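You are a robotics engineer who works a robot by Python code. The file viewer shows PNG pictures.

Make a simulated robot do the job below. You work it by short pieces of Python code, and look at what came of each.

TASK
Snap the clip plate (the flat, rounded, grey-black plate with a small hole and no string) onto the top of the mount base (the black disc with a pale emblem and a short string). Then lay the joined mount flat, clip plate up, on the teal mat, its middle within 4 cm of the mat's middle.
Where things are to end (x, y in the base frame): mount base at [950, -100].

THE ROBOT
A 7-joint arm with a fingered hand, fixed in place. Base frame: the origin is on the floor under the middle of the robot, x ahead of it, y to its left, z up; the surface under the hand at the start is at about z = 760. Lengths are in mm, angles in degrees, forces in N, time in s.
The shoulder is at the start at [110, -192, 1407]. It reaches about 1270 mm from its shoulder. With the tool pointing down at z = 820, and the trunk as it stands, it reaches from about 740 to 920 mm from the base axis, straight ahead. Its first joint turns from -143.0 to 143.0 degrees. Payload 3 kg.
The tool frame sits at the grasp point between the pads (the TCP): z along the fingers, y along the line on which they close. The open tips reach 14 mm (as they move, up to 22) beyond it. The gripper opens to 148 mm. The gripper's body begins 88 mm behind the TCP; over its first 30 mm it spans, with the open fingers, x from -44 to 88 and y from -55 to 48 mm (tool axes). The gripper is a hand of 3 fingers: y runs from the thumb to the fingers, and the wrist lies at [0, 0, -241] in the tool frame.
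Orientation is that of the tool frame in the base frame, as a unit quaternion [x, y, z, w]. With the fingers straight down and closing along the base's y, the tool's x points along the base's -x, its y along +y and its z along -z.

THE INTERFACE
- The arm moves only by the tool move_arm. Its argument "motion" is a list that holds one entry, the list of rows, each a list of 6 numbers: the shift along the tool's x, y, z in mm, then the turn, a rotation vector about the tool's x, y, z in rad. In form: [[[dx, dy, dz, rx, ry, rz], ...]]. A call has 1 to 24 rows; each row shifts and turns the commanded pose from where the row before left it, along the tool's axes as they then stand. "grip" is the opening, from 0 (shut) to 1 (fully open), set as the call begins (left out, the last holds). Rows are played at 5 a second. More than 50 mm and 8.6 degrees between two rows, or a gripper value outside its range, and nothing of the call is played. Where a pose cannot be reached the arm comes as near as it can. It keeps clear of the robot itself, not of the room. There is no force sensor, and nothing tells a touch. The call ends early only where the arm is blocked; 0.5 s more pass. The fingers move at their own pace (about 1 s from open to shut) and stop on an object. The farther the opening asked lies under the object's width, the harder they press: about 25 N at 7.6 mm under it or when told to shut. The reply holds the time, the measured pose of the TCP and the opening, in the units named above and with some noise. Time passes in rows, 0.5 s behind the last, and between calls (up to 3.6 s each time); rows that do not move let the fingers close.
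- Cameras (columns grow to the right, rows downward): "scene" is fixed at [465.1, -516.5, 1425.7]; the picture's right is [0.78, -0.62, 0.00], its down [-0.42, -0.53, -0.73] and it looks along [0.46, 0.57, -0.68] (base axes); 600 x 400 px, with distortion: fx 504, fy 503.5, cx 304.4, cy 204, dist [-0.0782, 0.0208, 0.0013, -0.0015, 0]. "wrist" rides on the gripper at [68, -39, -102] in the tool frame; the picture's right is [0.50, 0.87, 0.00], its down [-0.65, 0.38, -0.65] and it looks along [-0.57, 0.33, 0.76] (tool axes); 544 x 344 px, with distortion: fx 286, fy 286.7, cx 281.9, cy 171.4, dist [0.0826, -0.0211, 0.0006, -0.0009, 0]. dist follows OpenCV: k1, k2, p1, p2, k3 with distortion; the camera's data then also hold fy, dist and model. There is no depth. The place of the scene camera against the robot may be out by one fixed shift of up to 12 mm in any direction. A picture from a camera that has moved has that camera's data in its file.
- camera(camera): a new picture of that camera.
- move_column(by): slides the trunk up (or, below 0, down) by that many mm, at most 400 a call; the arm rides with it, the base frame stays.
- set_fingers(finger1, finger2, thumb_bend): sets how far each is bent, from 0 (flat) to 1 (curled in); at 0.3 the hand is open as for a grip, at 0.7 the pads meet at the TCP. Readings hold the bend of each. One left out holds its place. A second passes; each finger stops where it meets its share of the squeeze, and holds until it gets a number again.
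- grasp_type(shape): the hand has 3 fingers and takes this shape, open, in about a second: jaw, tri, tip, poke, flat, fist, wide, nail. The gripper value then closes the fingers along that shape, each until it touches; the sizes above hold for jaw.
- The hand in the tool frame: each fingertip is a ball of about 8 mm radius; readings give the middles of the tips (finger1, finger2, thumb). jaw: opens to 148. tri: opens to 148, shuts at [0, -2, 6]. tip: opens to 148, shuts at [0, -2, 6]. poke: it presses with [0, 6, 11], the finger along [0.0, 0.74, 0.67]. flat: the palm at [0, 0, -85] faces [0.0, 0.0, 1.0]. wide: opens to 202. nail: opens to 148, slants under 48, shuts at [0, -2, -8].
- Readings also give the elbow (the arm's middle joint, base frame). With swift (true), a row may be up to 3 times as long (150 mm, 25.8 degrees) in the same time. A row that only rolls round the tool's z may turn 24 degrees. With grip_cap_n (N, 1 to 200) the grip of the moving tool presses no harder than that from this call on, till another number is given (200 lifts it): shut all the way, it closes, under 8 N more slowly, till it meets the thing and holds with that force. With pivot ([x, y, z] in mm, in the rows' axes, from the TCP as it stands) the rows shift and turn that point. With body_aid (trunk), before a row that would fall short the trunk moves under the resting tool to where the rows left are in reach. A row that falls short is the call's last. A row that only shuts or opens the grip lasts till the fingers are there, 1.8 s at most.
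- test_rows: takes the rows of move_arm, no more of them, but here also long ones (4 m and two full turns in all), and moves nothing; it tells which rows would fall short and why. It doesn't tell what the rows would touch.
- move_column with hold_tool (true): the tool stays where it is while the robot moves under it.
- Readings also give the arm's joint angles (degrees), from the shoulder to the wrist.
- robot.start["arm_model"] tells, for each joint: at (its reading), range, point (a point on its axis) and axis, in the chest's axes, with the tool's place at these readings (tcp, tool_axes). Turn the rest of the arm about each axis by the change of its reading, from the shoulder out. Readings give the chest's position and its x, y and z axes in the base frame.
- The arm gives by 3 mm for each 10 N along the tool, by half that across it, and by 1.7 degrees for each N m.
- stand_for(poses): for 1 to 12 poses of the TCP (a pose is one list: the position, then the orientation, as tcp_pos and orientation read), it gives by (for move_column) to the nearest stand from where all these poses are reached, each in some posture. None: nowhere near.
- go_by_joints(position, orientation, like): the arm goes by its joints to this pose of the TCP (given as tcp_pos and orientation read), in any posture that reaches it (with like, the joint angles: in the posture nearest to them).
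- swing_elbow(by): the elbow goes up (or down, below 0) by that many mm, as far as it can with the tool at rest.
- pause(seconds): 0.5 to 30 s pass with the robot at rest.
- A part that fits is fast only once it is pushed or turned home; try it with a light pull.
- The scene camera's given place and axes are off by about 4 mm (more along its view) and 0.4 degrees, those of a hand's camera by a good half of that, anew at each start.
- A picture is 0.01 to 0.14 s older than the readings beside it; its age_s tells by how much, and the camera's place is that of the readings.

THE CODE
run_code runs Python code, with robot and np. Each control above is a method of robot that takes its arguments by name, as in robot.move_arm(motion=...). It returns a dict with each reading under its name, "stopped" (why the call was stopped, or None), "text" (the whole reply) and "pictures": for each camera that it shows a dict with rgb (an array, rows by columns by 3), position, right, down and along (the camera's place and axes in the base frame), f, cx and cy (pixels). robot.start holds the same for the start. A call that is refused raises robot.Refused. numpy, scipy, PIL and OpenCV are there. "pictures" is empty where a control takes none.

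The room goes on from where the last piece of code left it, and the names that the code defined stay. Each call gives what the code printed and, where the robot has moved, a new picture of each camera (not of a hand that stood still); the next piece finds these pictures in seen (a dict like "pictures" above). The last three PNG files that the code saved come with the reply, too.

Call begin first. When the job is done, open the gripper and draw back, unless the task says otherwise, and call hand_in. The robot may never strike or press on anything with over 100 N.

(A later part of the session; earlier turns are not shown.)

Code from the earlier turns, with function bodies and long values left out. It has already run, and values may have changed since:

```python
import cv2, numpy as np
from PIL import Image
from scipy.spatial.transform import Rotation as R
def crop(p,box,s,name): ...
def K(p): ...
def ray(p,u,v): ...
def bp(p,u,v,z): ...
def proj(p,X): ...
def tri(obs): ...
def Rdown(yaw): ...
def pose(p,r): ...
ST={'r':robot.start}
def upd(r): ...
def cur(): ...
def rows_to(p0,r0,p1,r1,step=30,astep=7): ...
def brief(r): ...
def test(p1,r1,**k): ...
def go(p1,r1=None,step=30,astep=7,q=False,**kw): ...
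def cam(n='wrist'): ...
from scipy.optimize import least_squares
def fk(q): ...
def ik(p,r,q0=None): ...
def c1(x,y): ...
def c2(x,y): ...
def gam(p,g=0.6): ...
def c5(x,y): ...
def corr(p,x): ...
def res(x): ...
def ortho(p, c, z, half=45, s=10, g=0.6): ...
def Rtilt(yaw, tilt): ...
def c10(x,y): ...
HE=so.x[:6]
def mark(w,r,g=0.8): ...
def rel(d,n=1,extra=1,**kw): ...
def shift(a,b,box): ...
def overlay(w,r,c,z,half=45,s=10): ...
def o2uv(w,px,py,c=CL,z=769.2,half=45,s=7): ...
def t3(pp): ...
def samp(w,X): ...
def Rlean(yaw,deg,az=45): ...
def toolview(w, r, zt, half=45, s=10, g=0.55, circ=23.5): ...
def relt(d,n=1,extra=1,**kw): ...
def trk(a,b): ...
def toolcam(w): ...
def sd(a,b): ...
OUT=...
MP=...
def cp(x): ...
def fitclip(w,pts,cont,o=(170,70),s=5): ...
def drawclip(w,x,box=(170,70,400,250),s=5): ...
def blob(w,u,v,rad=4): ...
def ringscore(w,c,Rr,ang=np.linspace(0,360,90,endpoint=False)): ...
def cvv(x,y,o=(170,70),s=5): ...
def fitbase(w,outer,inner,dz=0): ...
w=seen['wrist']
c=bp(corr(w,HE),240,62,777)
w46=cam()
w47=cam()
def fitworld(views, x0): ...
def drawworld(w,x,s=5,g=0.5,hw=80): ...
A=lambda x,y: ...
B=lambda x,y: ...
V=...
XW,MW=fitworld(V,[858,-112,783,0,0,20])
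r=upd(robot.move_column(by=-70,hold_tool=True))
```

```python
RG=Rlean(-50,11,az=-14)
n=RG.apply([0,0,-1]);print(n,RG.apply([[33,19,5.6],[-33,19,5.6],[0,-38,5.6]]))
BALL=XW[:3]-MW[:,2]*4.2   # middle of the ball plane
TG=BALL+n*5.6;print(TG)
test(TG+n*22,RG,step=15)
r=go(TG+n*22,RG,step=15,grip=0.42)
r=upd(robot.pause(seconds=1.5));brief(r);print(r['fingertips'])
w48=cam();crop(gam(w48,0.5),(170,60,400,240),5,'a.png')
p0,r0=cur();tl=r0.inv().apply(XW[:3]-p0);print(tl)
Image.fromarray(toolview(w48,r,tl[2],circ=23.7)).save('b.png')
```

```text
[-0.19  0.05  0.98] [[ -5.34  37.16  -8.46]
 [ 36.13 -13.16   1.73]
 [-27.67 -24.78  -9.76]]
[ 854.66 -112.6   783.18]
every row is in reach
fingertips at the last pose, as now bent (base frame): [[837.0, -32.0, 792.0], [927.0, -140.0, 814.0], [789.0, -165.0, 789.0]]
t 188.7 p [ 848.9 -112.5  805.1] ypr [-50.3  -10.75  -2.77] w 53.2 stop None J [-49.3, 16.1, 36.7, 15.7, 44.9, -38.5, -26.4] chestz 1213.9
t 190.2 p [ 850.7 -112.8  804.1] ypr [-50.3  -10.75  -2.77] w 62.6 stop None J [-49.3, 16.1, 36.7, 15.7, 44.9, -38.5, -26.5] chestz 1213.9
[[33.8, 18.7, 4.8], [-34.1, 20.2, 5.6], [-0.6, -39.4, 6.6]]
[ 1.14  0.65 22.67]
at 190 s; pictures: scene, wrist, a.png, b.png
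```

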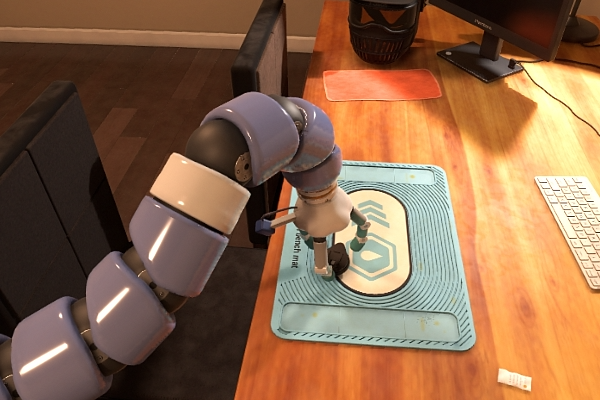

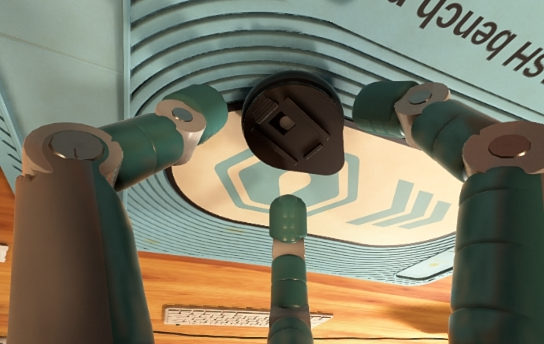

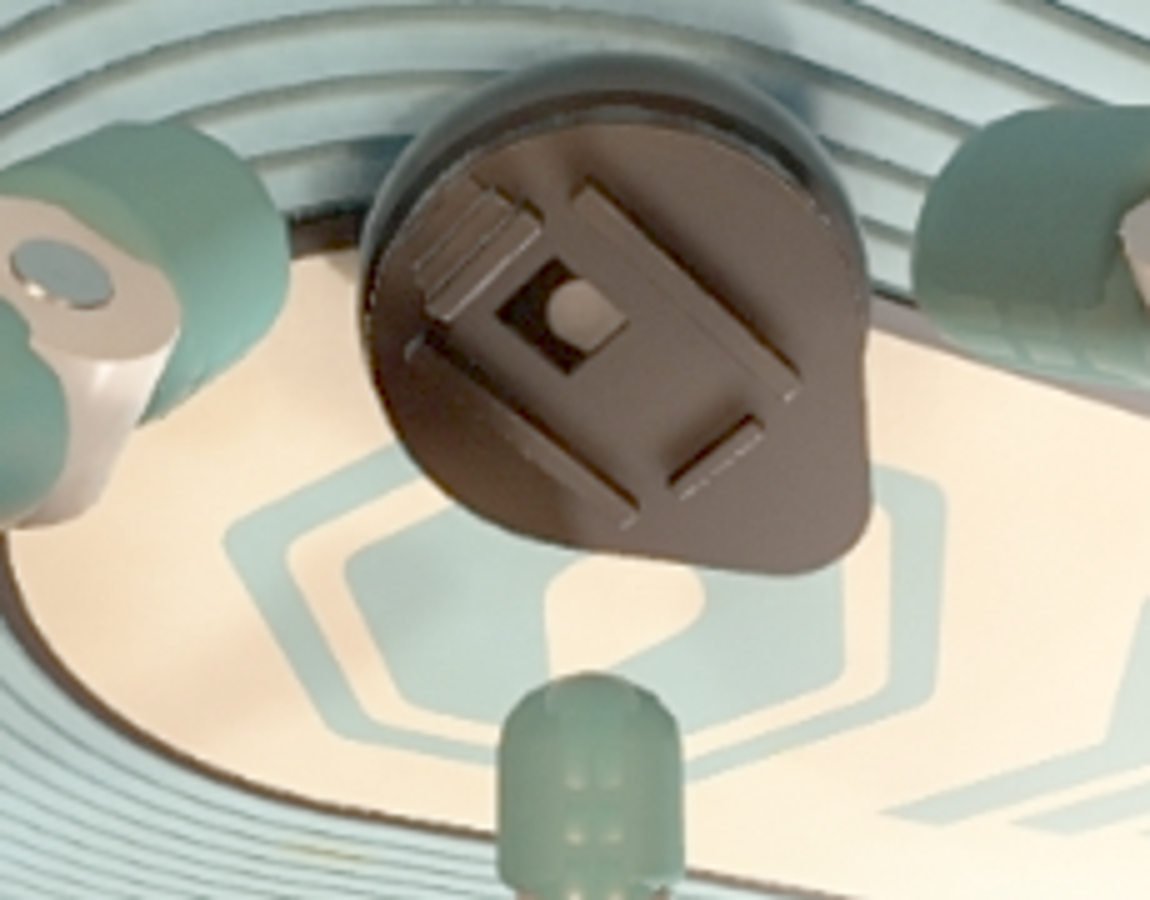

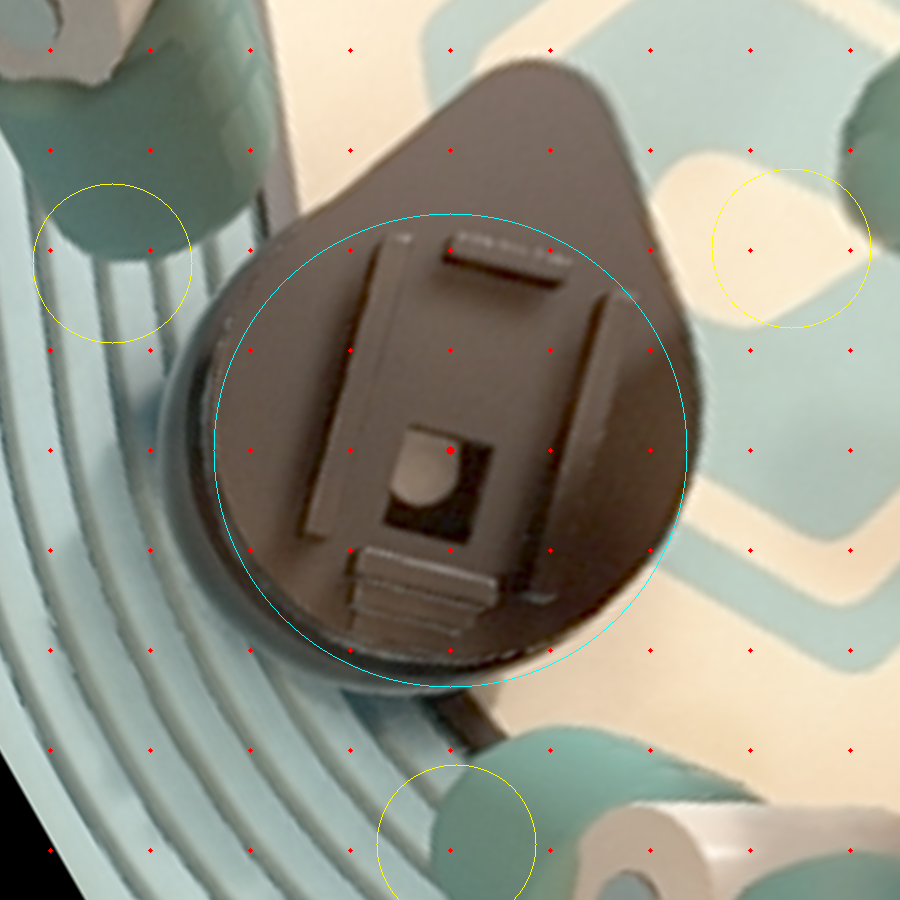

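```python
print(ST['r']['elbow'])
X48=fitclip(w48,[(560,255),(631,319),(568,376),(496,313),(587,177),(800,375),(425,330),(638,503)],[(470,175),(540,138),(620,122),(700,133),(780,175),(375,380),(420,465),(490,523),(580,551),(700,567),(790,575),(850,550),(874,500),(866,400)],o=(170,60))
Image.fromarray(drawclip(w48,X48,(170,60,400,240))).save('a.png')
M48,t48=cp(X48);print(p0+r0.apply(t48),r0.as_matrix()@M48)
```

```text
[553.9, -162.1, 1014.1]
clip in tool [  0.47   2.73  20.74  -1.97  -1.79 -14.69] rms 0.33018433937914893
[ 856.34 -111.67  783.98] [[ 0.88 -0.41 -0.23]
 [ 0.43  0.9   0.06]
 [ 0.18 -0.15  0.97]]
at 190 s; pictures: a.png
```

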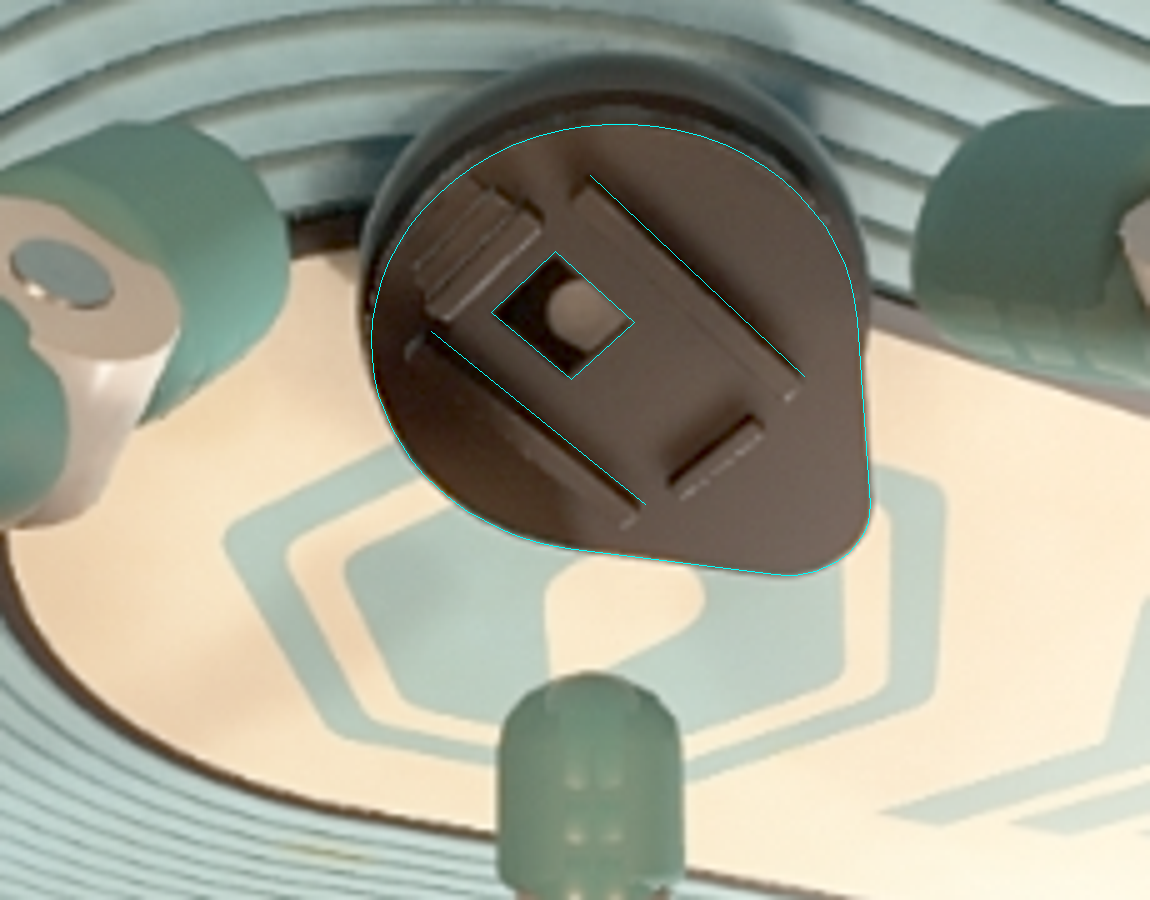

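```python
BOX=dict(rail=(270,110,330,165),th=(180,88,225,125),f1=(360,88,400,130),f2=(274,200,303,235),mat=(150,10,240,70))
print(robot.test_rows(motion=[[[0.5,2.7,0,0,0,0]]+[[0,0,5,0,0,0]]*5])['text'])
r=relt((0.5,2.7,6),n=2);r=relt((0,0,9),n=2);wa=cam()
for d in (2.5,1.5,1.5,1.5):
    r=relt((0,0,d));w=cam();trk(wa,w);wa=w
w49=w;crop(gam(w,0.5),(170,60,400,240),5,'a.png')
```

```text
every row is in reach
fingertips at the last pose, as now bent (base frame): [[850.0, -73.0, 772.0], [894.0, -124.0, 782.0], [828.0, -137.0, 770.0]]
[ 853.1 -111.3  798.9] [-50.3  -10.75  -2.77] w 62.6 [[33.8, 18.7, 4.8], [-34.1, 20.2, 5.6], [-0.6, -39.4, 6.6]] None
[ 853.  -110.4  790.4] [-50.3  -10.75  -2.77] w 62.6 [[33.8, 18.7, 4.8], [-34.1, 20.2, 5.6], [-0.6, -39.4, 6.6]] None
[ 855.2 -112.   788.4] [-50.3  -10.75  -2.77] w 62.6 [[33.8, 18.7, 4.8], [-34.1, 20.2, 5.6], [-0.6, -39.4, 6.6]] None
    {'rail': [1.6, 2.4], 'th': [0.1, 0.1], 'f1': [-0.1, -0.1], 'f2': [-0.1, 0.4], 'mat': [-1.0, 0.3]}
[ 856.3 -110.5  786.9] [-50.3  -10.75  -2.77] w 62.6 [[33.8, 18.7, 4.8], [-34.1, 20.2, 5.6], [-0.6, -39.4, 6.6]] None
    {'rail': [0.4, 1.4], 'th': [0.0, 0.1], 'f1': [-0.1, -0.1], 'f2': [-0.0, 0.1], 'mat': [-0.6, 1.0]}
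[ 857.  -109.7  785.4] [-50.3  -10.75  -2.77] w 62.6 [[33.8, 18.7, 4.8], [-34.1, 20.2, 5.6], [-0.6, -39.4, 6.6]] None
    {'rail': [-1.9, 0.6], 'th': [-0.0, -0.1], 'f1': [-0.0, 0.1], 'f2': [-0.0, 0.2], 'mat': [-3.7, -0.4]}
[ 855.4 -110.7  783.1] [-50.3  -10.75  -2.77] w 62.6 [[33.8, 18.7, 4.8], [-34.1, 20.2, 5.6], [0.0, -38.7, 6.1]] None
    {'rail': [0.4, 2.3], 'th': [0.2, 0.2], 'f1': [0.0, 0.1], 'f2': [0.1, 0.3], 'mat': [-0.2, 1.7]}
at 194 s; pictures: scene, wrist, a.png
```

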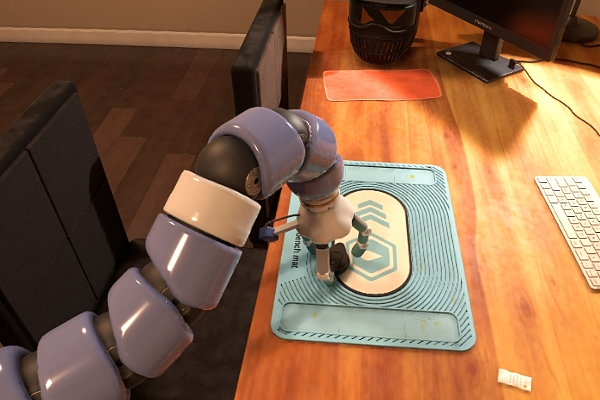

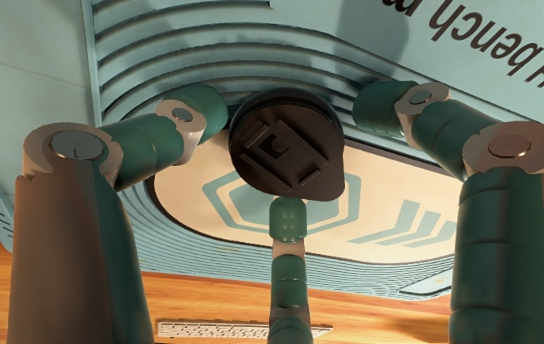

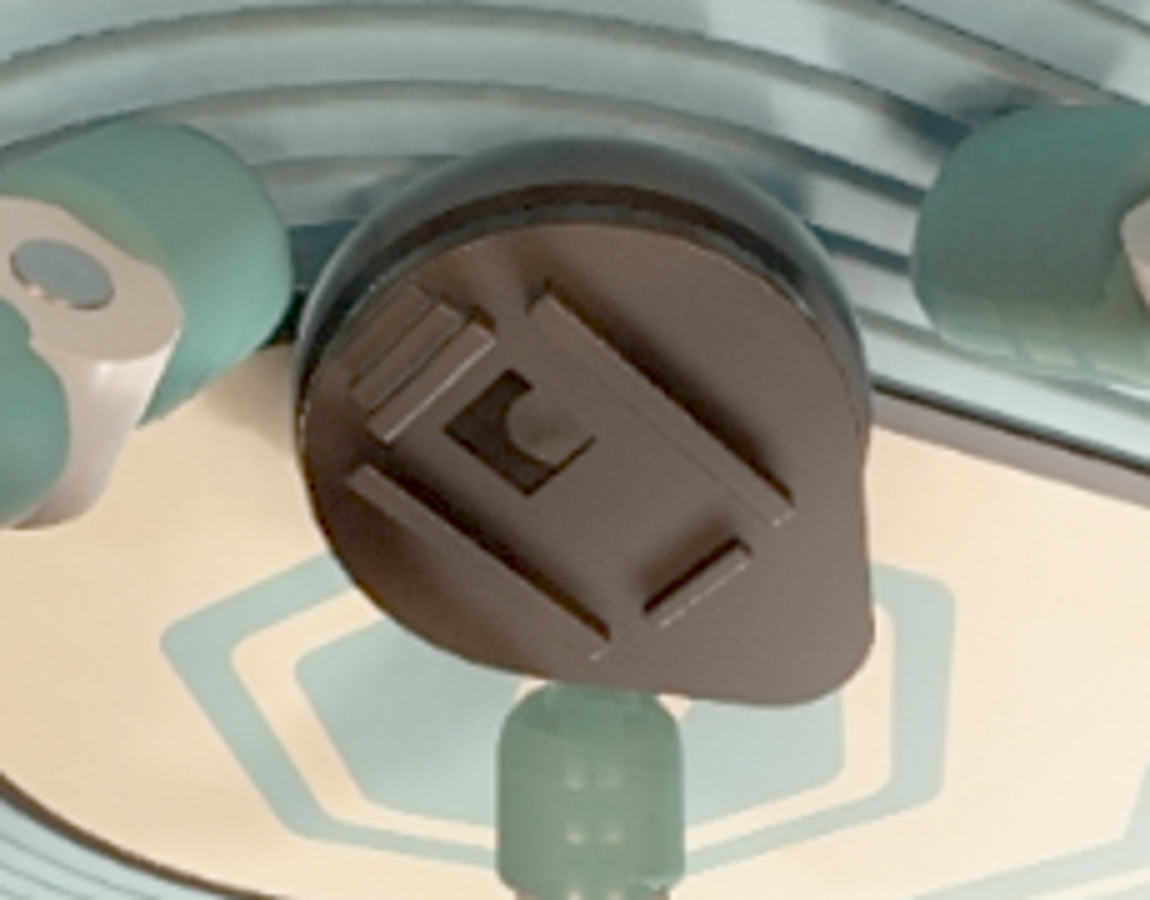

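```python
r=relt((0.3,-1.0,0),extra=4,grip=0.37)
r=relt((0,0,1.0))
r=relt((0,0,0),extra=6,grip=0.285,grip_cap_n=20)
r=upd(robot.pause(seconds=2));print(r['grip_width'],r['fingertips'])
w50=cam();crop(gam(w50,0.5),(170,60,400,240),5,'a.png')
BOX=dict(rail=(262,118,330,188),f2=(274,202,303,235),mat=(150,10,240,70))
for d in (2,2,3):
    r=rel((0,0,d),n=2);w=cam();trk(w50,w)
w51=w;crop(gam(w51,0.5),(170,60,400,240),5,'b.png')
```

```text
[ 854.5 -110.1  784.7] [-50.3  -10.6   -2.83] w 53.9 [[31.2, 18.1, 6.2], [-30.8, 18.0, 5.6], [0.0, -34.9, 7.2]] None
[ 854.6 -110.6  784.2] [-50.3  -10.6   -2.83] w 55.7 [[31.2, 18.1, 6.2], [-30.8, 18.0, 5.6], [0.0, -34.9, 7.2]] None
[ 853.9 -113.2  782.9] [-50.2  -10.6   -2.82] w 49.4 [[26.1, 15.3, 5.8], [-26.9, 14.8, 4.9], [0.1, -31.5, 5.7]] None
49.3 [[26.1, 15.3, 5.8], [-26.9, 14.8, 4.9], [0.1, -31.5, 5.7]]
[ 855.1 -112.4  784.1] [-50.4  -10.64  -2.73] w 49.3 [[26.1, 15.3, 5.8], [-26.9, 14.8, 4.9], [0.1, -31.5, 5.7]] None
    {'rail': [-0.0, -0.3], 'f2': [0.1, 0.0], 'mat': [0.4, -2.6]}
[ 856.  -111.4  785.9] [-50.4  -10.64  -2.73] w 49.3 [[26.1, 15.3, 5.8], [-26.9, 14.8, 4.9], [0.1, -31.5, 5.7]] None
    {'rail': [-0.0, -0.4], 'f2': [0.1, 0.0], 'mat': [1.3, -4.9]}
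[ 854.9 -111.5  788.9] [-50.4  -10.64  -2.73] w 49.3 [[26.1, 15.3, 5.8], [-26.9, 14.8, 4.9], [0.1, -31.5, 5.7]] None
    {'rail': [-0.1, -0.4], 'f2': [0.1, 0.0], 'mat': [3.9, -9.9]}
at 202 s; pictures: scene, wrist, a.png, b.png
```

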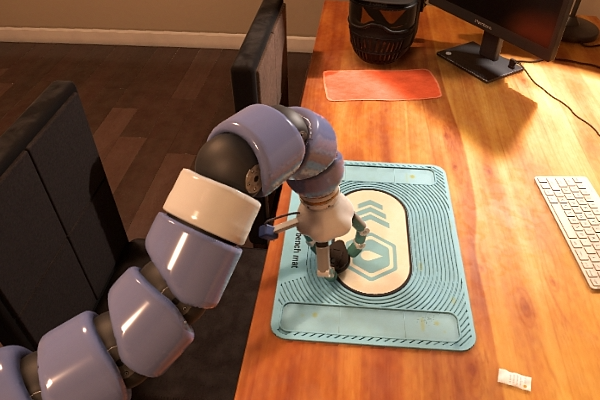

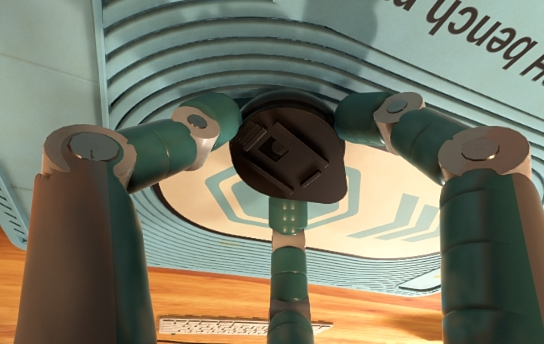

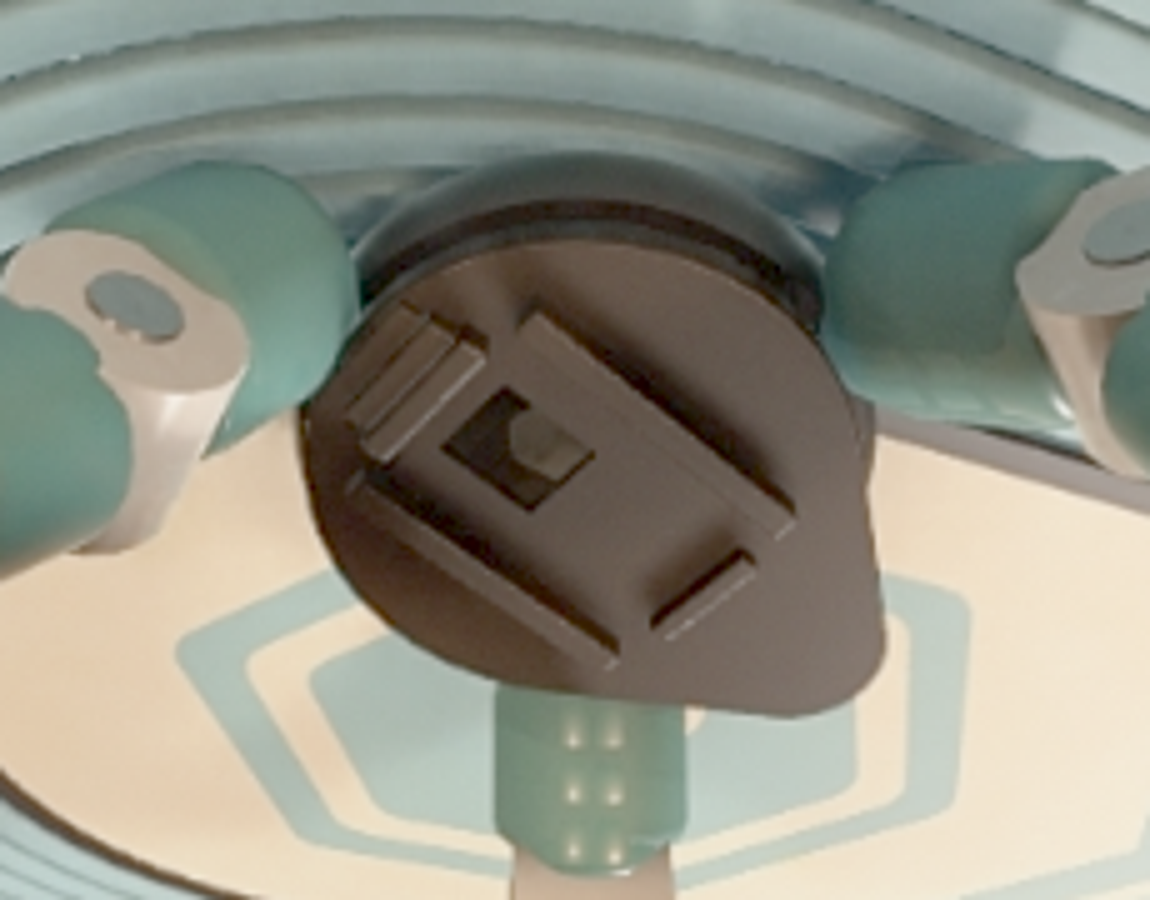

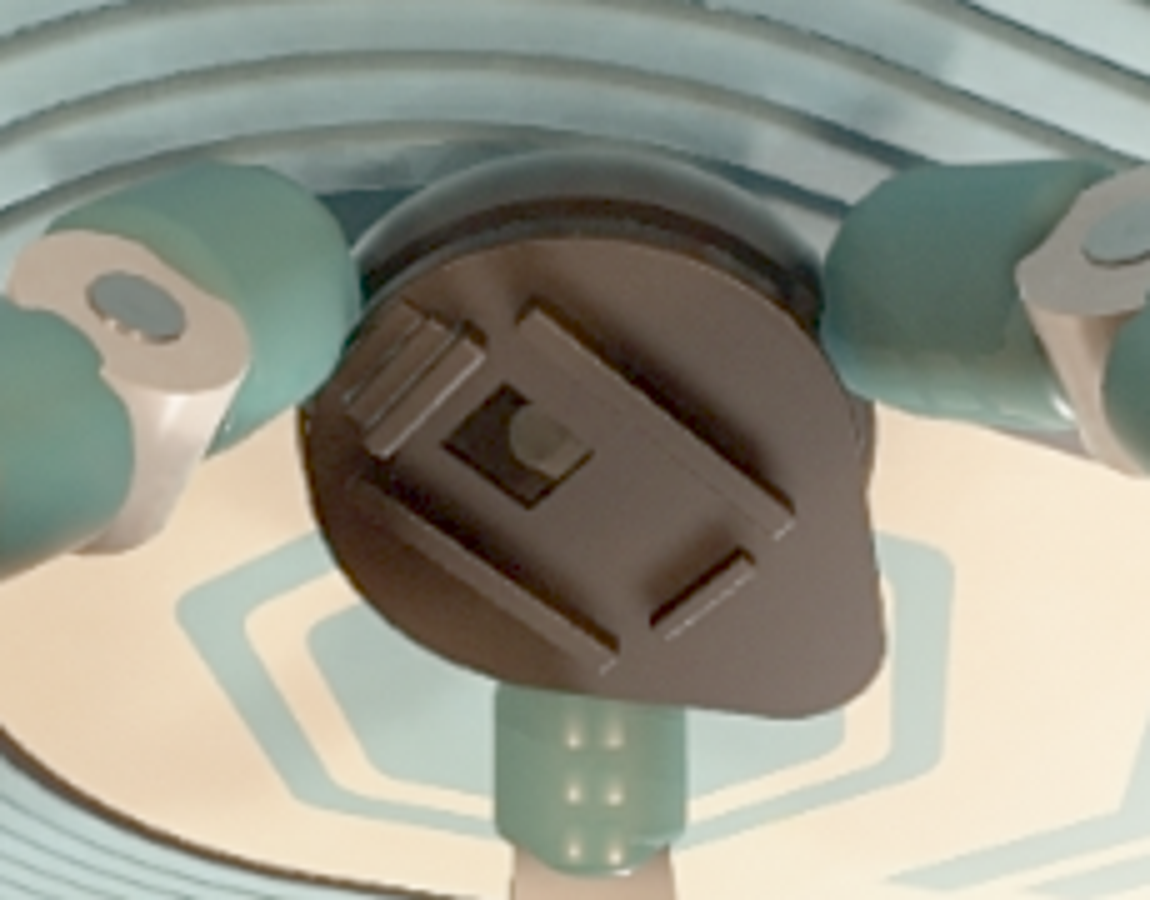

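```python
X51=fitclip(w51,[(507,381),(594,452),(529,509),(443,443),(538,296),(797,507),(366,463),(620,645)],[(420,282),(480,252),(570,236),(660,245),(740,282),(303,440),(330,560),(400,635),(490,682),(690,710),(790,719),(860,696),(886,640),(877,540)],o=(170,60))
M51,t51=cp(X51);p0,r0=cur();print(p0+r0.apply(t51),r0.as_matrix()@M51)
def toolpose(c_,yaw):
    rr=R.from_euler('z',yaw,degrees=True)*R.from_matrix(M51.T);return np.array(c_,float)-rr.apply(t51),rr
way=[((858,-111,789),28),((868,-110,789),58),((880,-108,789),88),((893,-106,789),118),((908,-104,789),146)]
rows=[];pp,rr=cur()
for c_,y in way:
    p1,r1=toolpose(c_,y);rows+=rows_to(pp,rr,p1,r1,step=10,astep=8);pp,rr=p1,r1
print(len(rows),robot.test_rows(motion=[rows[:24]])['text'])
for c_,y in way[:2]:
    r=go(*toolpose(c_,y),step=3,astep=3);w=cam();s_=shift(w51,w,BOX['rail']);print('   slip',s_,r['fingertips'])
    if r['grip_width']<47 or np.abs(s_).max()>2.5: break
```

```text
clip in tool [ -0.2   -1.1   -1.88  -0.67  -3.46 -12.41] rms 0.3017379910104577
[ 853.85 -112.27  790.65] [[ 0.86 -0.45 -0.24]
 [ 0.47  0.88  0.02]
 [ 0.2  -0.13  0.97]]
18 every row is in reach
fingertips at the last pose, as now bent (base frame): [[884.0, -123.0, 782.0], [904.0, -73.0, 781.0], [937.0, -115.0, 784.0]]
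t 203.5 p [ 859.2 -109.6  787.8] ypr [-49.15   2.92  -1.44] w 48.3 stop None J [-43.8, 23.4, 26.7, 9.6, 15.7, -39.4, -42.0] chestz 1215.7
   slip [-2.86 -2.04] [[26.1, 14.8, 5.5], [-26.9, 14.8, 4.9], [-0.5, -31.0, 5.1]]
at 204 s; pictures: scene, wrist
```

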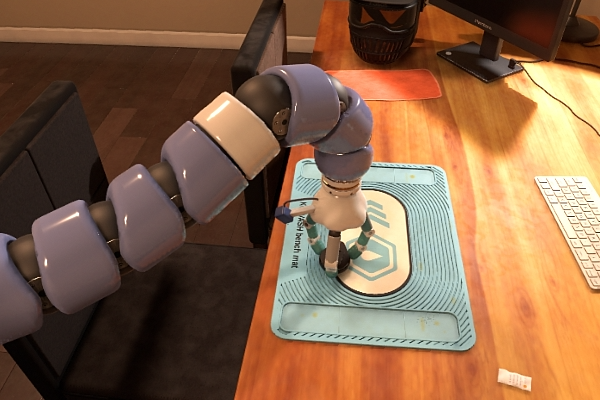

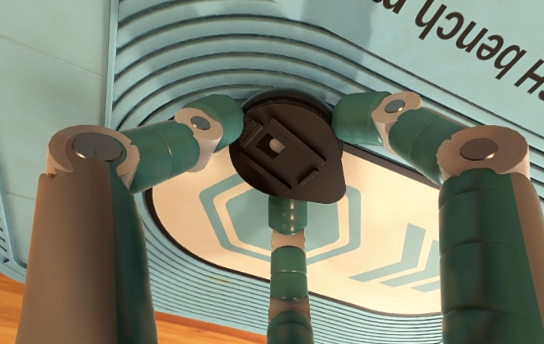

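```python
w52=w
Image.fromarray(drawclip(w52,X51,(170,60,400,240))).save('a.png')
```

```text
at 204 s; pictures: a.png
```

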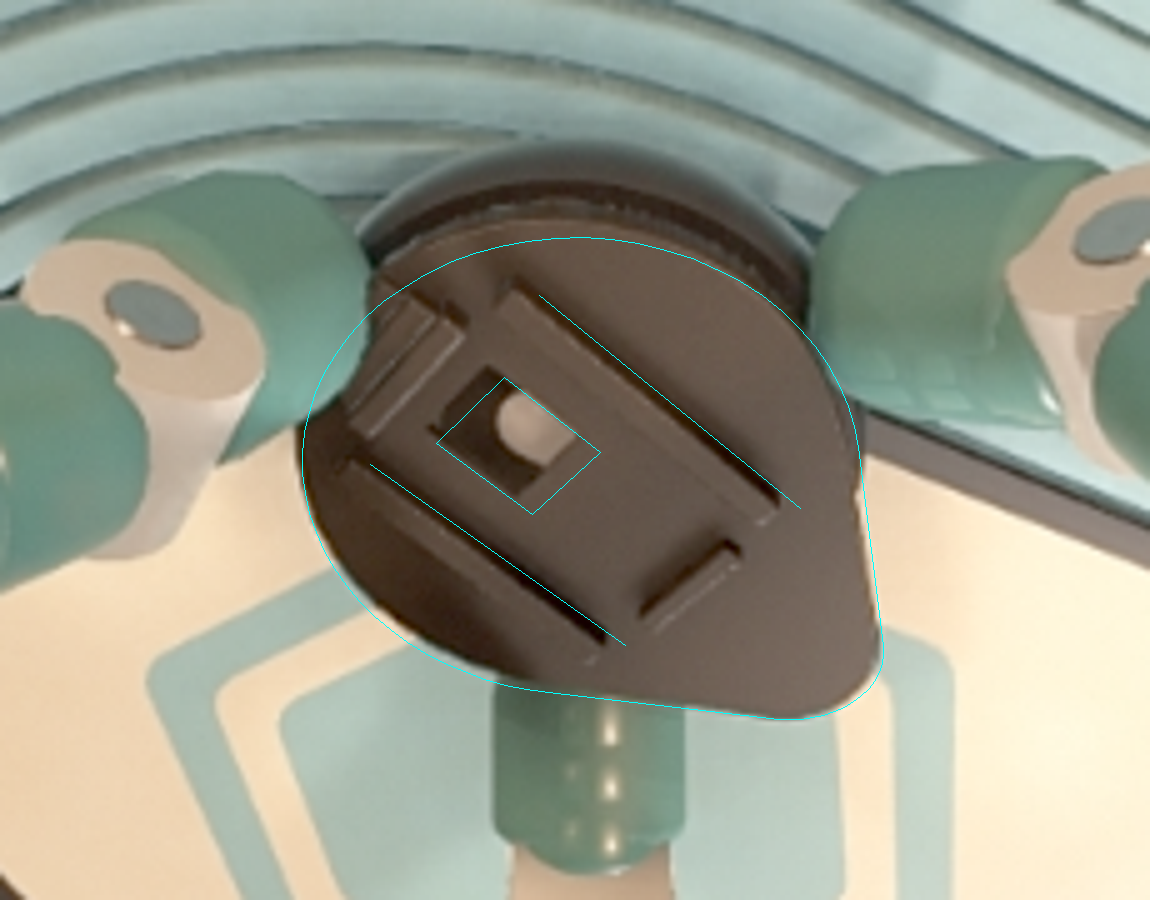

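```python
way=[((860,-111,792),28),((870,-110,792),52),((881,-108,792),76),((892,-106,792),100),((903,-105,792),122),((914,-104,791),142)]
ims=[]
for c_,y in way:
    r=go(*toolpose(c_,y),step=3,astep=4);w=cam();s_=shift(w52,w,BOX['rail']);print('   slip',s_,r['fingertips'])
    ims.append(cv2.resize(gam(w,0.5)[50:250,180:410],None,fx=2.4,fy=2.4,interpolation=cv2.INTER_CUBIC))
    if r['grip_width']<45 or np.abs(s_).max()>3: break
while len(ims)<6: ims.append(ims[-1]*0)
Image.fromarray(np.vstack([np.hstack(ims[:3]),np.hstack(ims[3:])])).save('a.png')
```

```text
t 204.4 p [ 861.  -109.8  788.4] ypr [-49.56   3.4   -1.08] w 48.3 stop None J [-44.7, 24.4, 27.0, 8.5, 13.3, -38.9, -43.2] chestz 1213.3
   slip [0.05 0.1 ] [[26.4, 15.0, 5.0], [-26.9, 14.8, 4.9], [-0.5, -31.0, 5.1]]
t 206.2 p [ 869.4 -109.7  790.2] ypr [-25.73   2.5   -2.72] w 47.3 stop None J [-48.0, 27.0, 27.6, 4.6, 4.5, -35.1, -70.0] chestz 1226.0
   slip [0.47 1.62] [[26.4, 15.0, 5.0], [-26.9, 14.8, 4.9], [0.3, -29.6, 5.9]]
t 208.1 p [ 881.2 -107.6  791.6] ypr [-1.46  1.08 -3.43] w 47.2 stop None J [-48.1, 30.6, 27.1, 0.9, -5.2, -31.8, -95.1] chestz 1213.4
   slip [ 1.06 -0.37] [[24.4, 16.4, 4.5], [-26.9, 14.8, 4.9], [0.3, -29.6, 5.9]]
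t 209.9 p [ 891.1 -105.1  790.2] ypr [22.36 -0.44 -3.42] w 47.7 stop None J [-47.4, 30.6, 26.6, 0.8, -5.0, -31.1, -118.5] chestz 1213.4
   slip [2.11 0.05] [[24.7, 15.9, 6.1], [-25.4, 15.2, 4.9], [0.3, -29.6, 5.9]]
t 211.7 p [ 902.1 -104.4  789.3] ypr [44.27 -1.3  -3.18] w 47.5 stop None J [-45.1, 30.8, 25.2, 0.5, -4.7, -30.6, -139.8] chestz 1213.4
   slip [1.8 0.1] [[24.3, 16.6, 5.5], [-25.4, 15.2, 4.9], [0.3, -29.6, 5.9]]
t 213.6 p [ 912.6 -103.2  789.5] ypr [64.63 -2.74 -2.2 ] w 47.5 stop None J [-43.8, 31.1, 24.6, 0.1, -4.6, -29.7, -160.1] chestz 1213.4
   slip [2.16 0.16] [[24.3, 16.6, 5.5], [-25.4, 15.2, 4.9], [0.3, -29.6, 5.9]]
at 214 s; pictures: scene, wrist, a.png
```

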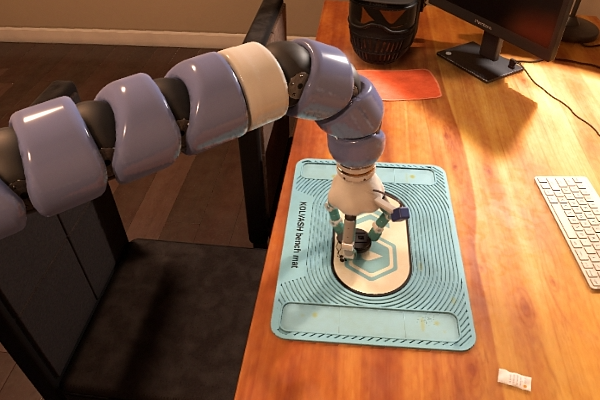

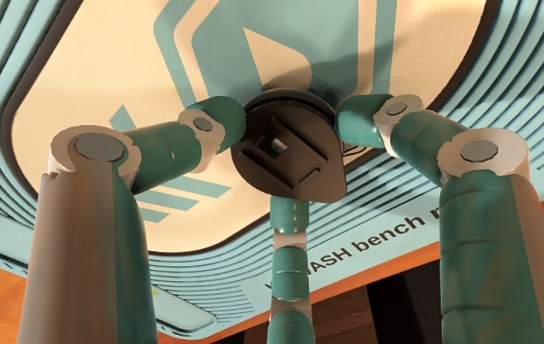

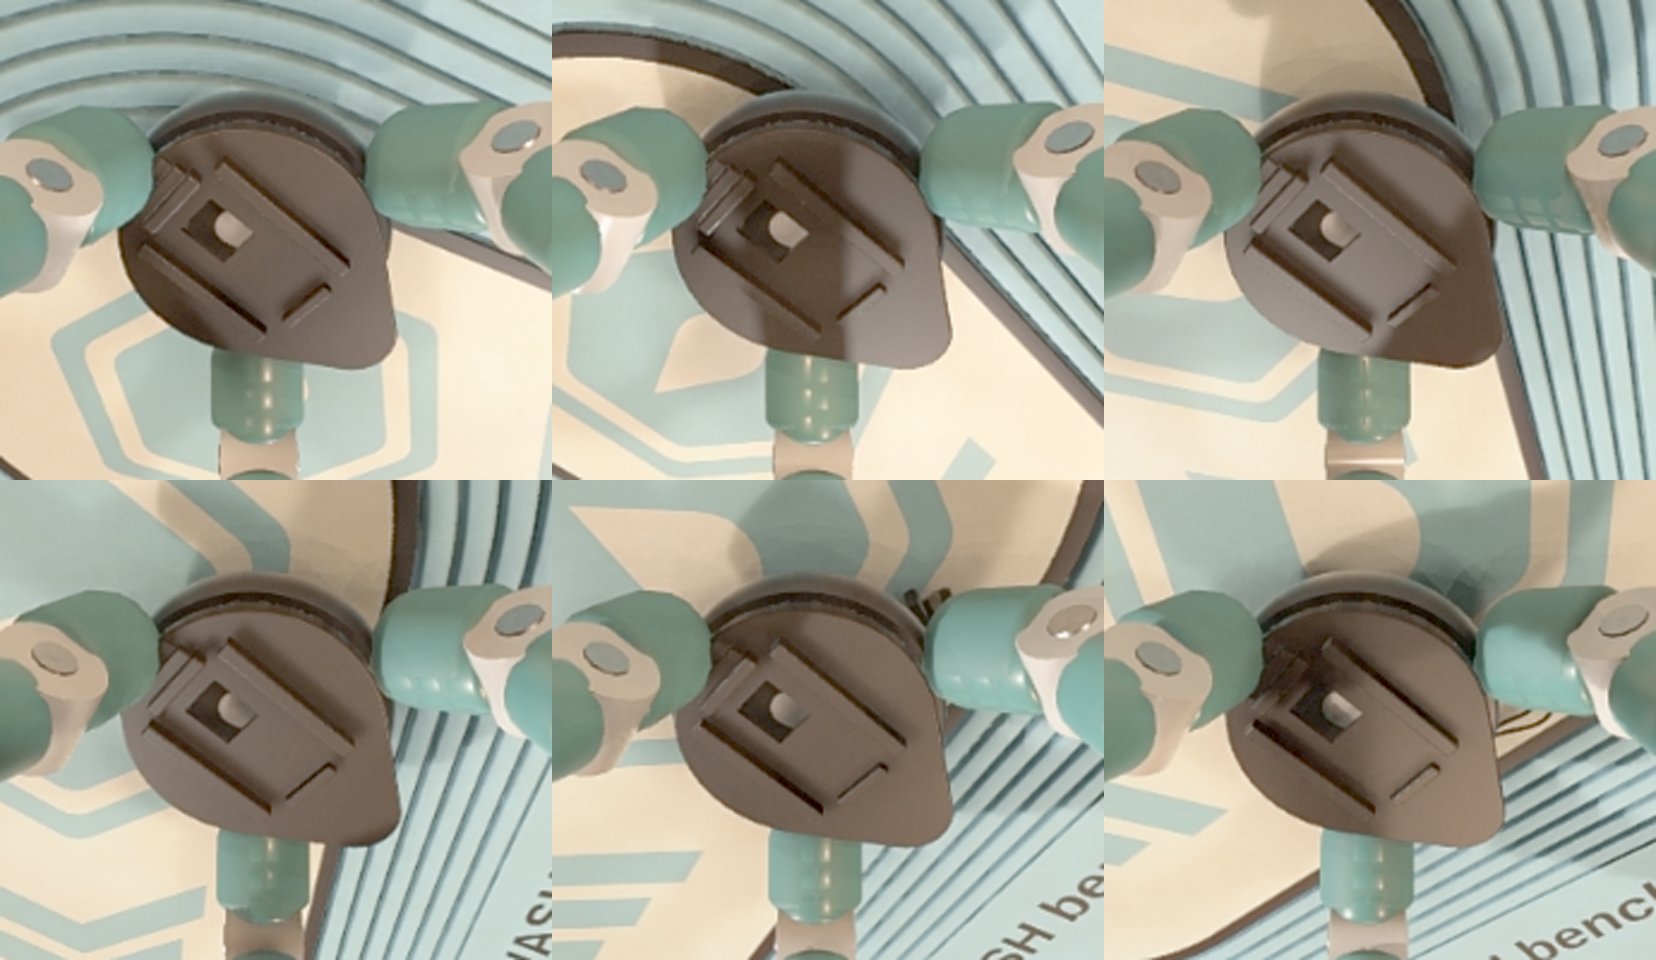

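```python
w53=w
p1,r1=toolpose((950,-100,788),142)
print(robot.test_rows(motion=[rows_to(*cur(),p1,r1,step=3)+[[0,0,3,0,0,0]]*4])['text'])
for c_,y in [((926,-103,790),142),((938,-101.5,789),142)]:
    r=go(*toolpose(c_,y),step=3,astep=4);w=cam();s_=shift(w53,w,BOX['rail']);print('   slip',s_,r['fingertips'])
    if r['grip_width']<45 or np.abs(s_).max()>3: break
w54=w
p1,r1=toolpose((950,-100,788),142)
print(robot.test_rows(motion=[rows_to(*cur(),p1,r1,step=3)+[[0,0,3,0,0,0]]*4])['text'])
crop(gam(w54,0.5),(170,60,400,240),5,'a.png');crop(gam(cam('scene'),0.6),(310,190,430,290),8,'b.png')
```

```text
every row is in reach
fingertips at the last pose, as now bent (base frame): [[925.0, -117.0, 768.0], [947.0, -71.0, 767.0], [977.0, -114.0, 771.0]]
t 215.1 p [ 925.1 -104.1  787.8] ypr [64.12 -2.54 -2.33] w 47.6 stop None J [-38.7, 30.8, 21.2, 0.2, -4.0, -29.9, -158.0] chestz 1213.4
   slip [-0.06 -0.05] [[24.3, 16.6, 5.5], [-25.4, 15.2, 4.9], [0.3, -29.6, 5.9]]
t 216.5 p [937.6 -99.5 787.5] ypr [64.53 -2.61 -2.42] w 47.6 stop None J [-33.2, 30.6, 17.5, 0.4, -3.4, -30.2, -156.5] chestz 1213.4
   slip [-0.13 -0.07] [[24.3, 16.6, 5.5], [-25.4, 15.2, 4.9], [0.3, -29.6, 5.9]]
every row is in reach
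fingertips at the last pose, as now bent (base frame): [[925.0, -117.0, 768.0], [947.0, -71.0, 767.0], [977.0, -114.0, 771.0]]
at 216 s; pictures: scene, wrist, a.png, b.png
```

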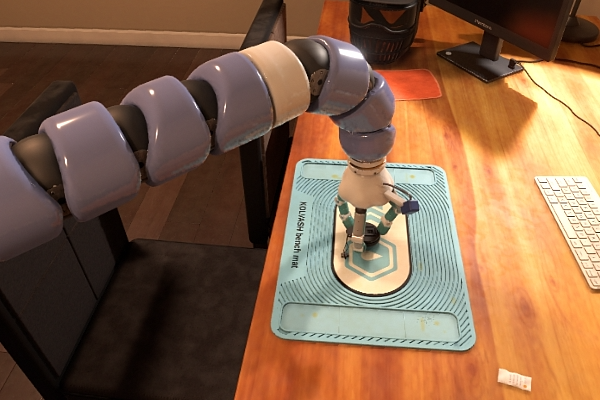

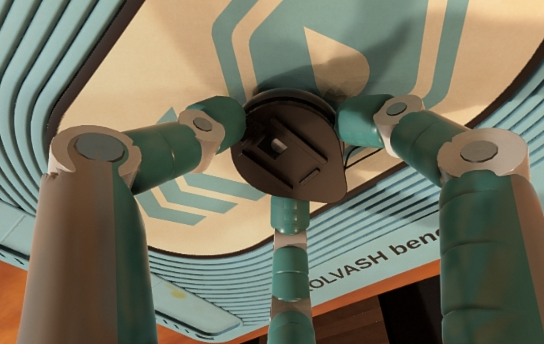

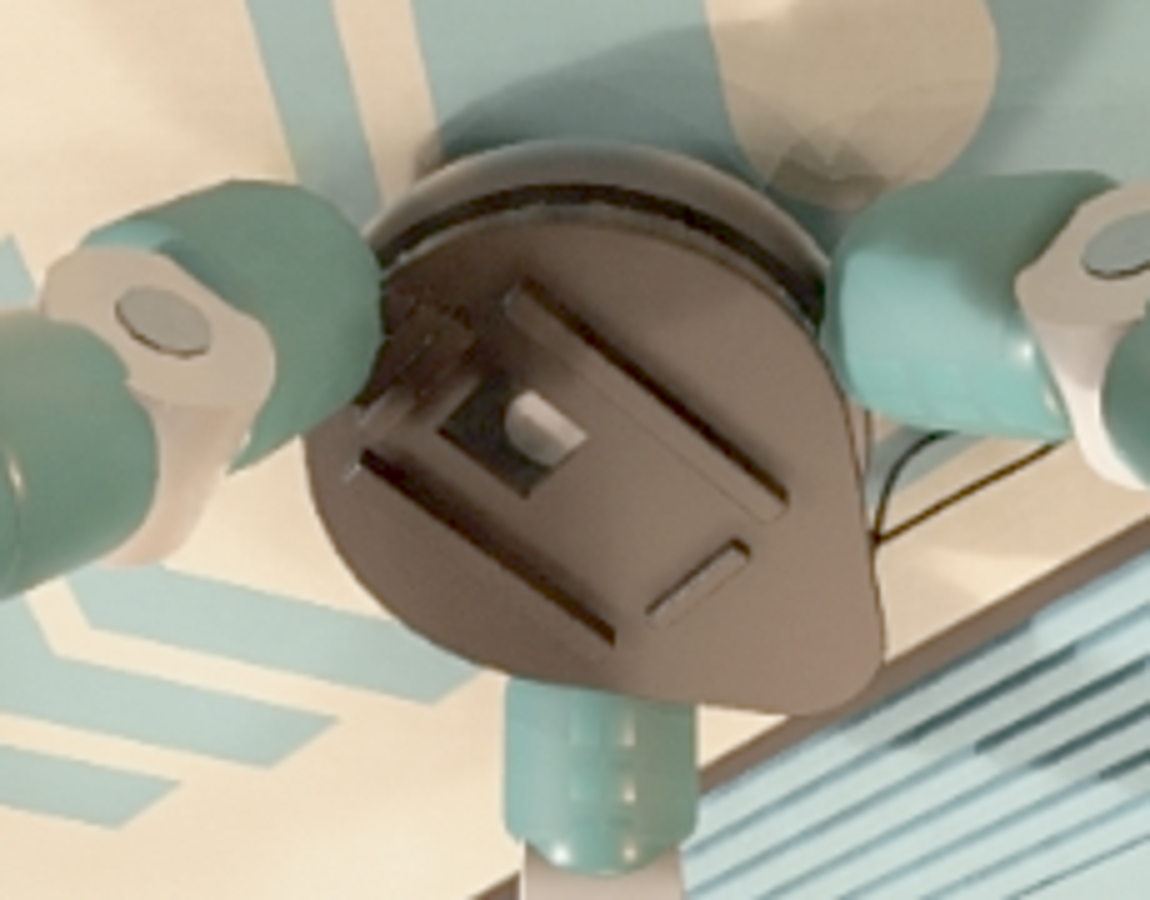

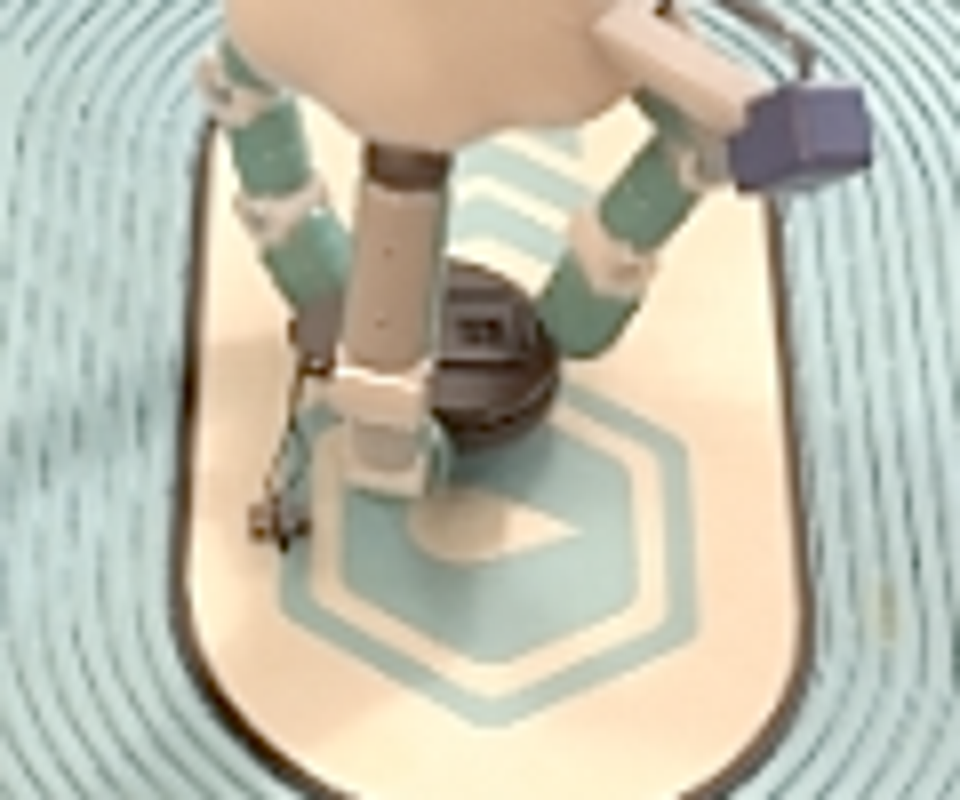

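```python
X51=fitclip(w54,[(497,368),(587,436),(525,500),(438,431),(529,277),(790,497),(368,449),(617,637)],[(450,243),(560,218),(660,233),(750,278),(820,355),(304,450),(335,560),(400,630),(490,674),(700,704),(790,715),(860,692),(885,640),(875,550)],o=(170,60))
M51,t51=cp(X51);p0,r0=cur();print(p0+r0.apply(t51),r0.as_matrix()@M51)
r=go(*toolpose((950,-100,783),141),step=3,astep=2);wa=cam();print(shift(w54,wa,BOX['rail']))
BOX=dict(rail=(262,118,330,188),f2=(274,202,303,235),mat=(215,14,400,70))
for d in (3,2,1.5,1.5):
    r=rel((0,0,-d));w=cam();trk(wa,w);wa=w
crop(gam(w,0.5),(170,60,400,240),5,'a.png')
```

```text
clip in tool [ -0.46  -1.49  -0.04  -1.86  -6.42 -11.11] rms 0.2850814493521614
[939.14 -99.72 787.62] [[-0.8  -0.6   0.03]
 [ 0.59 -0.8  -0.04]
 [ 0.05 -0.01  1.  ]]
t 217.7 p [948.5 -99.4 782. ] ypr [61.76 -4.32 -5.43] w 47.3 stop None J [-31.7, 29.7, 15.6, 1.5, -5.0, -30.3, -151.8] chestz 1213.4
[-0.07 -0.04]
[ 948.4 -100.3  780.7] [61.82 -4.43 -5.38] w 46.9 [[24.9, 16.2, 6.2], [-25.4, 15.2, 4.9], [0.3, -29.6, 5.9]] None
    {'rail': [0.1, -0.4], 'f2': [0.4, 0.2], 'mat': [0.6, -0.3]}
[ 948.9 -100.1  780.7] [61.93 -4.41 -5.12] w 47.8 [[25.7, 16.5, 5.6], [-24.8, 16.0, 3.4], [0.3, -29.6, 5.9]] None
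    {'rail': [0.1, -0.8], 'f2': [0.3, 1.0], 'mat': [0.5, -1.2]}
[949.1 -99.9 780.5] [61.87 -4.34 -5.02] w 47.5 [[25.7, 16.5, 5.6], [-24.8, 16.0, 3.4], [0.3, -29.6, 5.9]] None
    {'rail': [-0.0, -0.3], 'f2': [0.4, -0.0], 'mat': [0.6, -0.4]}
[949.  -99.9 780.5] [61.93 -4.45 -4.96] w 47.5 [[25.7, 16.5, 5.6], [-24.8, 16.0, 3.4], [0.3, -29.6, 5.9]] None
    {'rail': [-0.2, 0.0], 'f2': [-0.2, 0.0], 'mat': [-0.3, 0.1]}
at 220 s; pictures: scene, wrist, a.png
```

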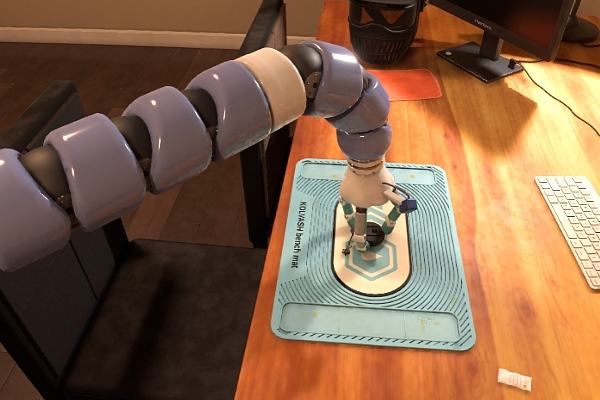

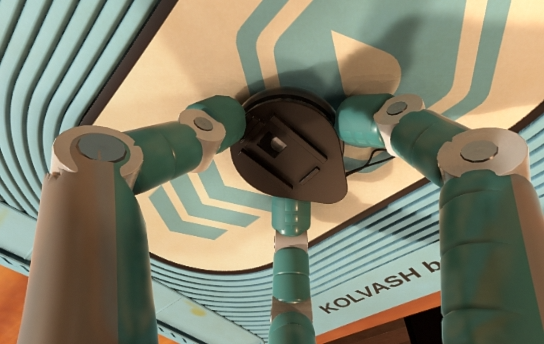

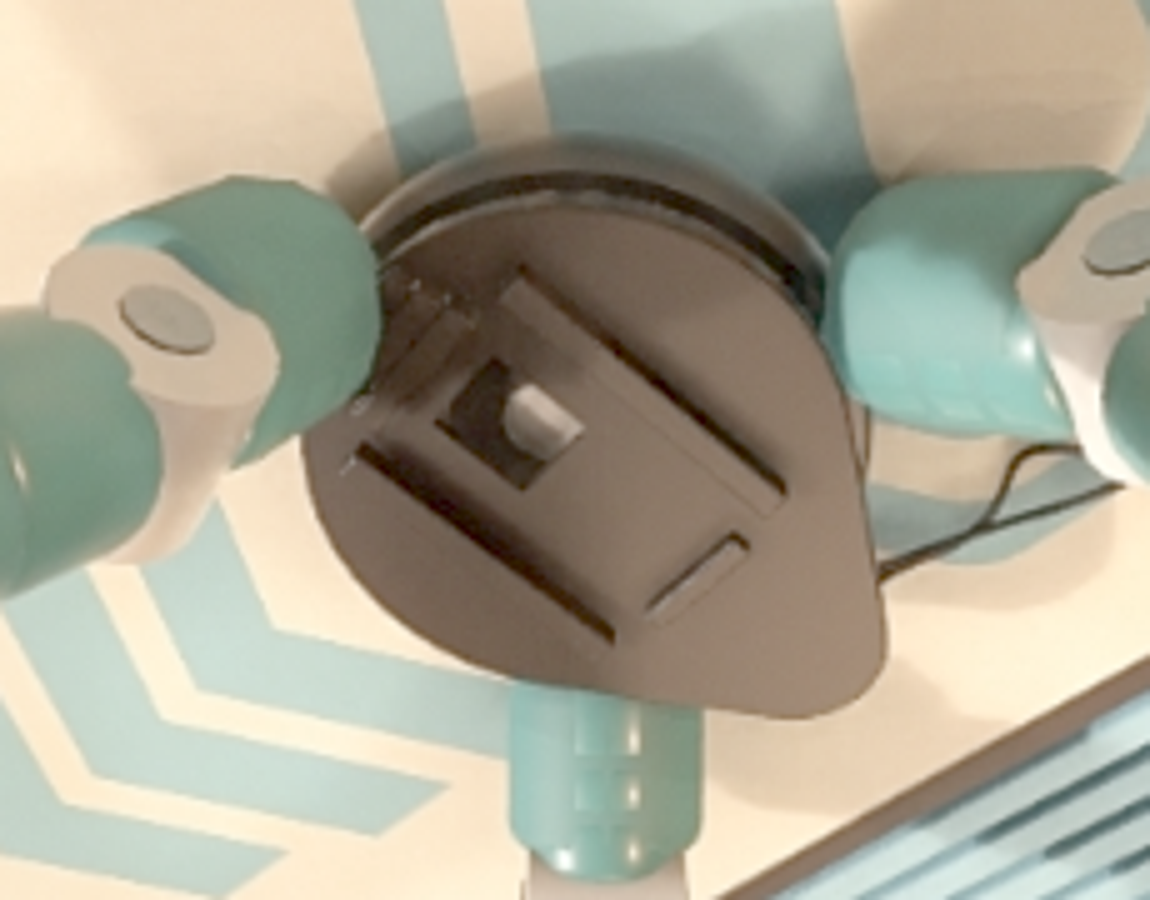

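```python
r=rel((0,0,5.5),n=2)
r=rel((0,0,0),extra=4,grip=0.35)
r=rel((0,0,1),extra=4,grip=0.43)
w=cam();crop(gam(w,0.5),(170,60,400,240),5,'a.png')
r=rel((0,0,36),n=6)
r=rel((0,0,0),extra=4,grip=1.0,grip_cap_n=200)
r=upd(robot.pause(seconds=0.5));w55=cam()
TC=np.array([950,-100.])
Image.fromarray(ortho(corr(w55,HE),TC,777,70,7,0.5)).save('b.png')
```

```text
[948.  -99.6 780.5] [61.93 -4.31 -5.17] w 47.2 [[24.5, 16.7, 4.5], [-25.5, 16.1, 5.6], [-0.1, -28.8, 4.3]] None
[ 948.6 -101.7  780.8] [61.83 -4.27 -5.34] w 51.9 [[26.3, 18.3, 4.7], [-26.9, 16.5, 4.0], [0.7, -32.2, 5.7]] None
[ 948.8 -101.6  783.5] [61.77 -4.44 -4.96] w 65.4 [[35.2, 19.1, 6.0], [-36.5, 21.2, 6.5], [0.0, -39.7, 6.4]] None
[948.3 -99.8 817.5] [61.76 -4.42 -5.38] w 64.3 [[35.2, 19.1, 6.0], [-35.2, 20.1, 6.1], [0.0, -39.7, 6.4]] None
[ 948.2 -100.   817.3] [61.76 -4.42 -5.38] w 146.4 [[71.4, 40.7, 5.4], [-70.9, 41.2, 5.6], [-0.1, -81.7, 4.7]] None
at 229 s; pictures: scene, wrist, a.png, b.png
```

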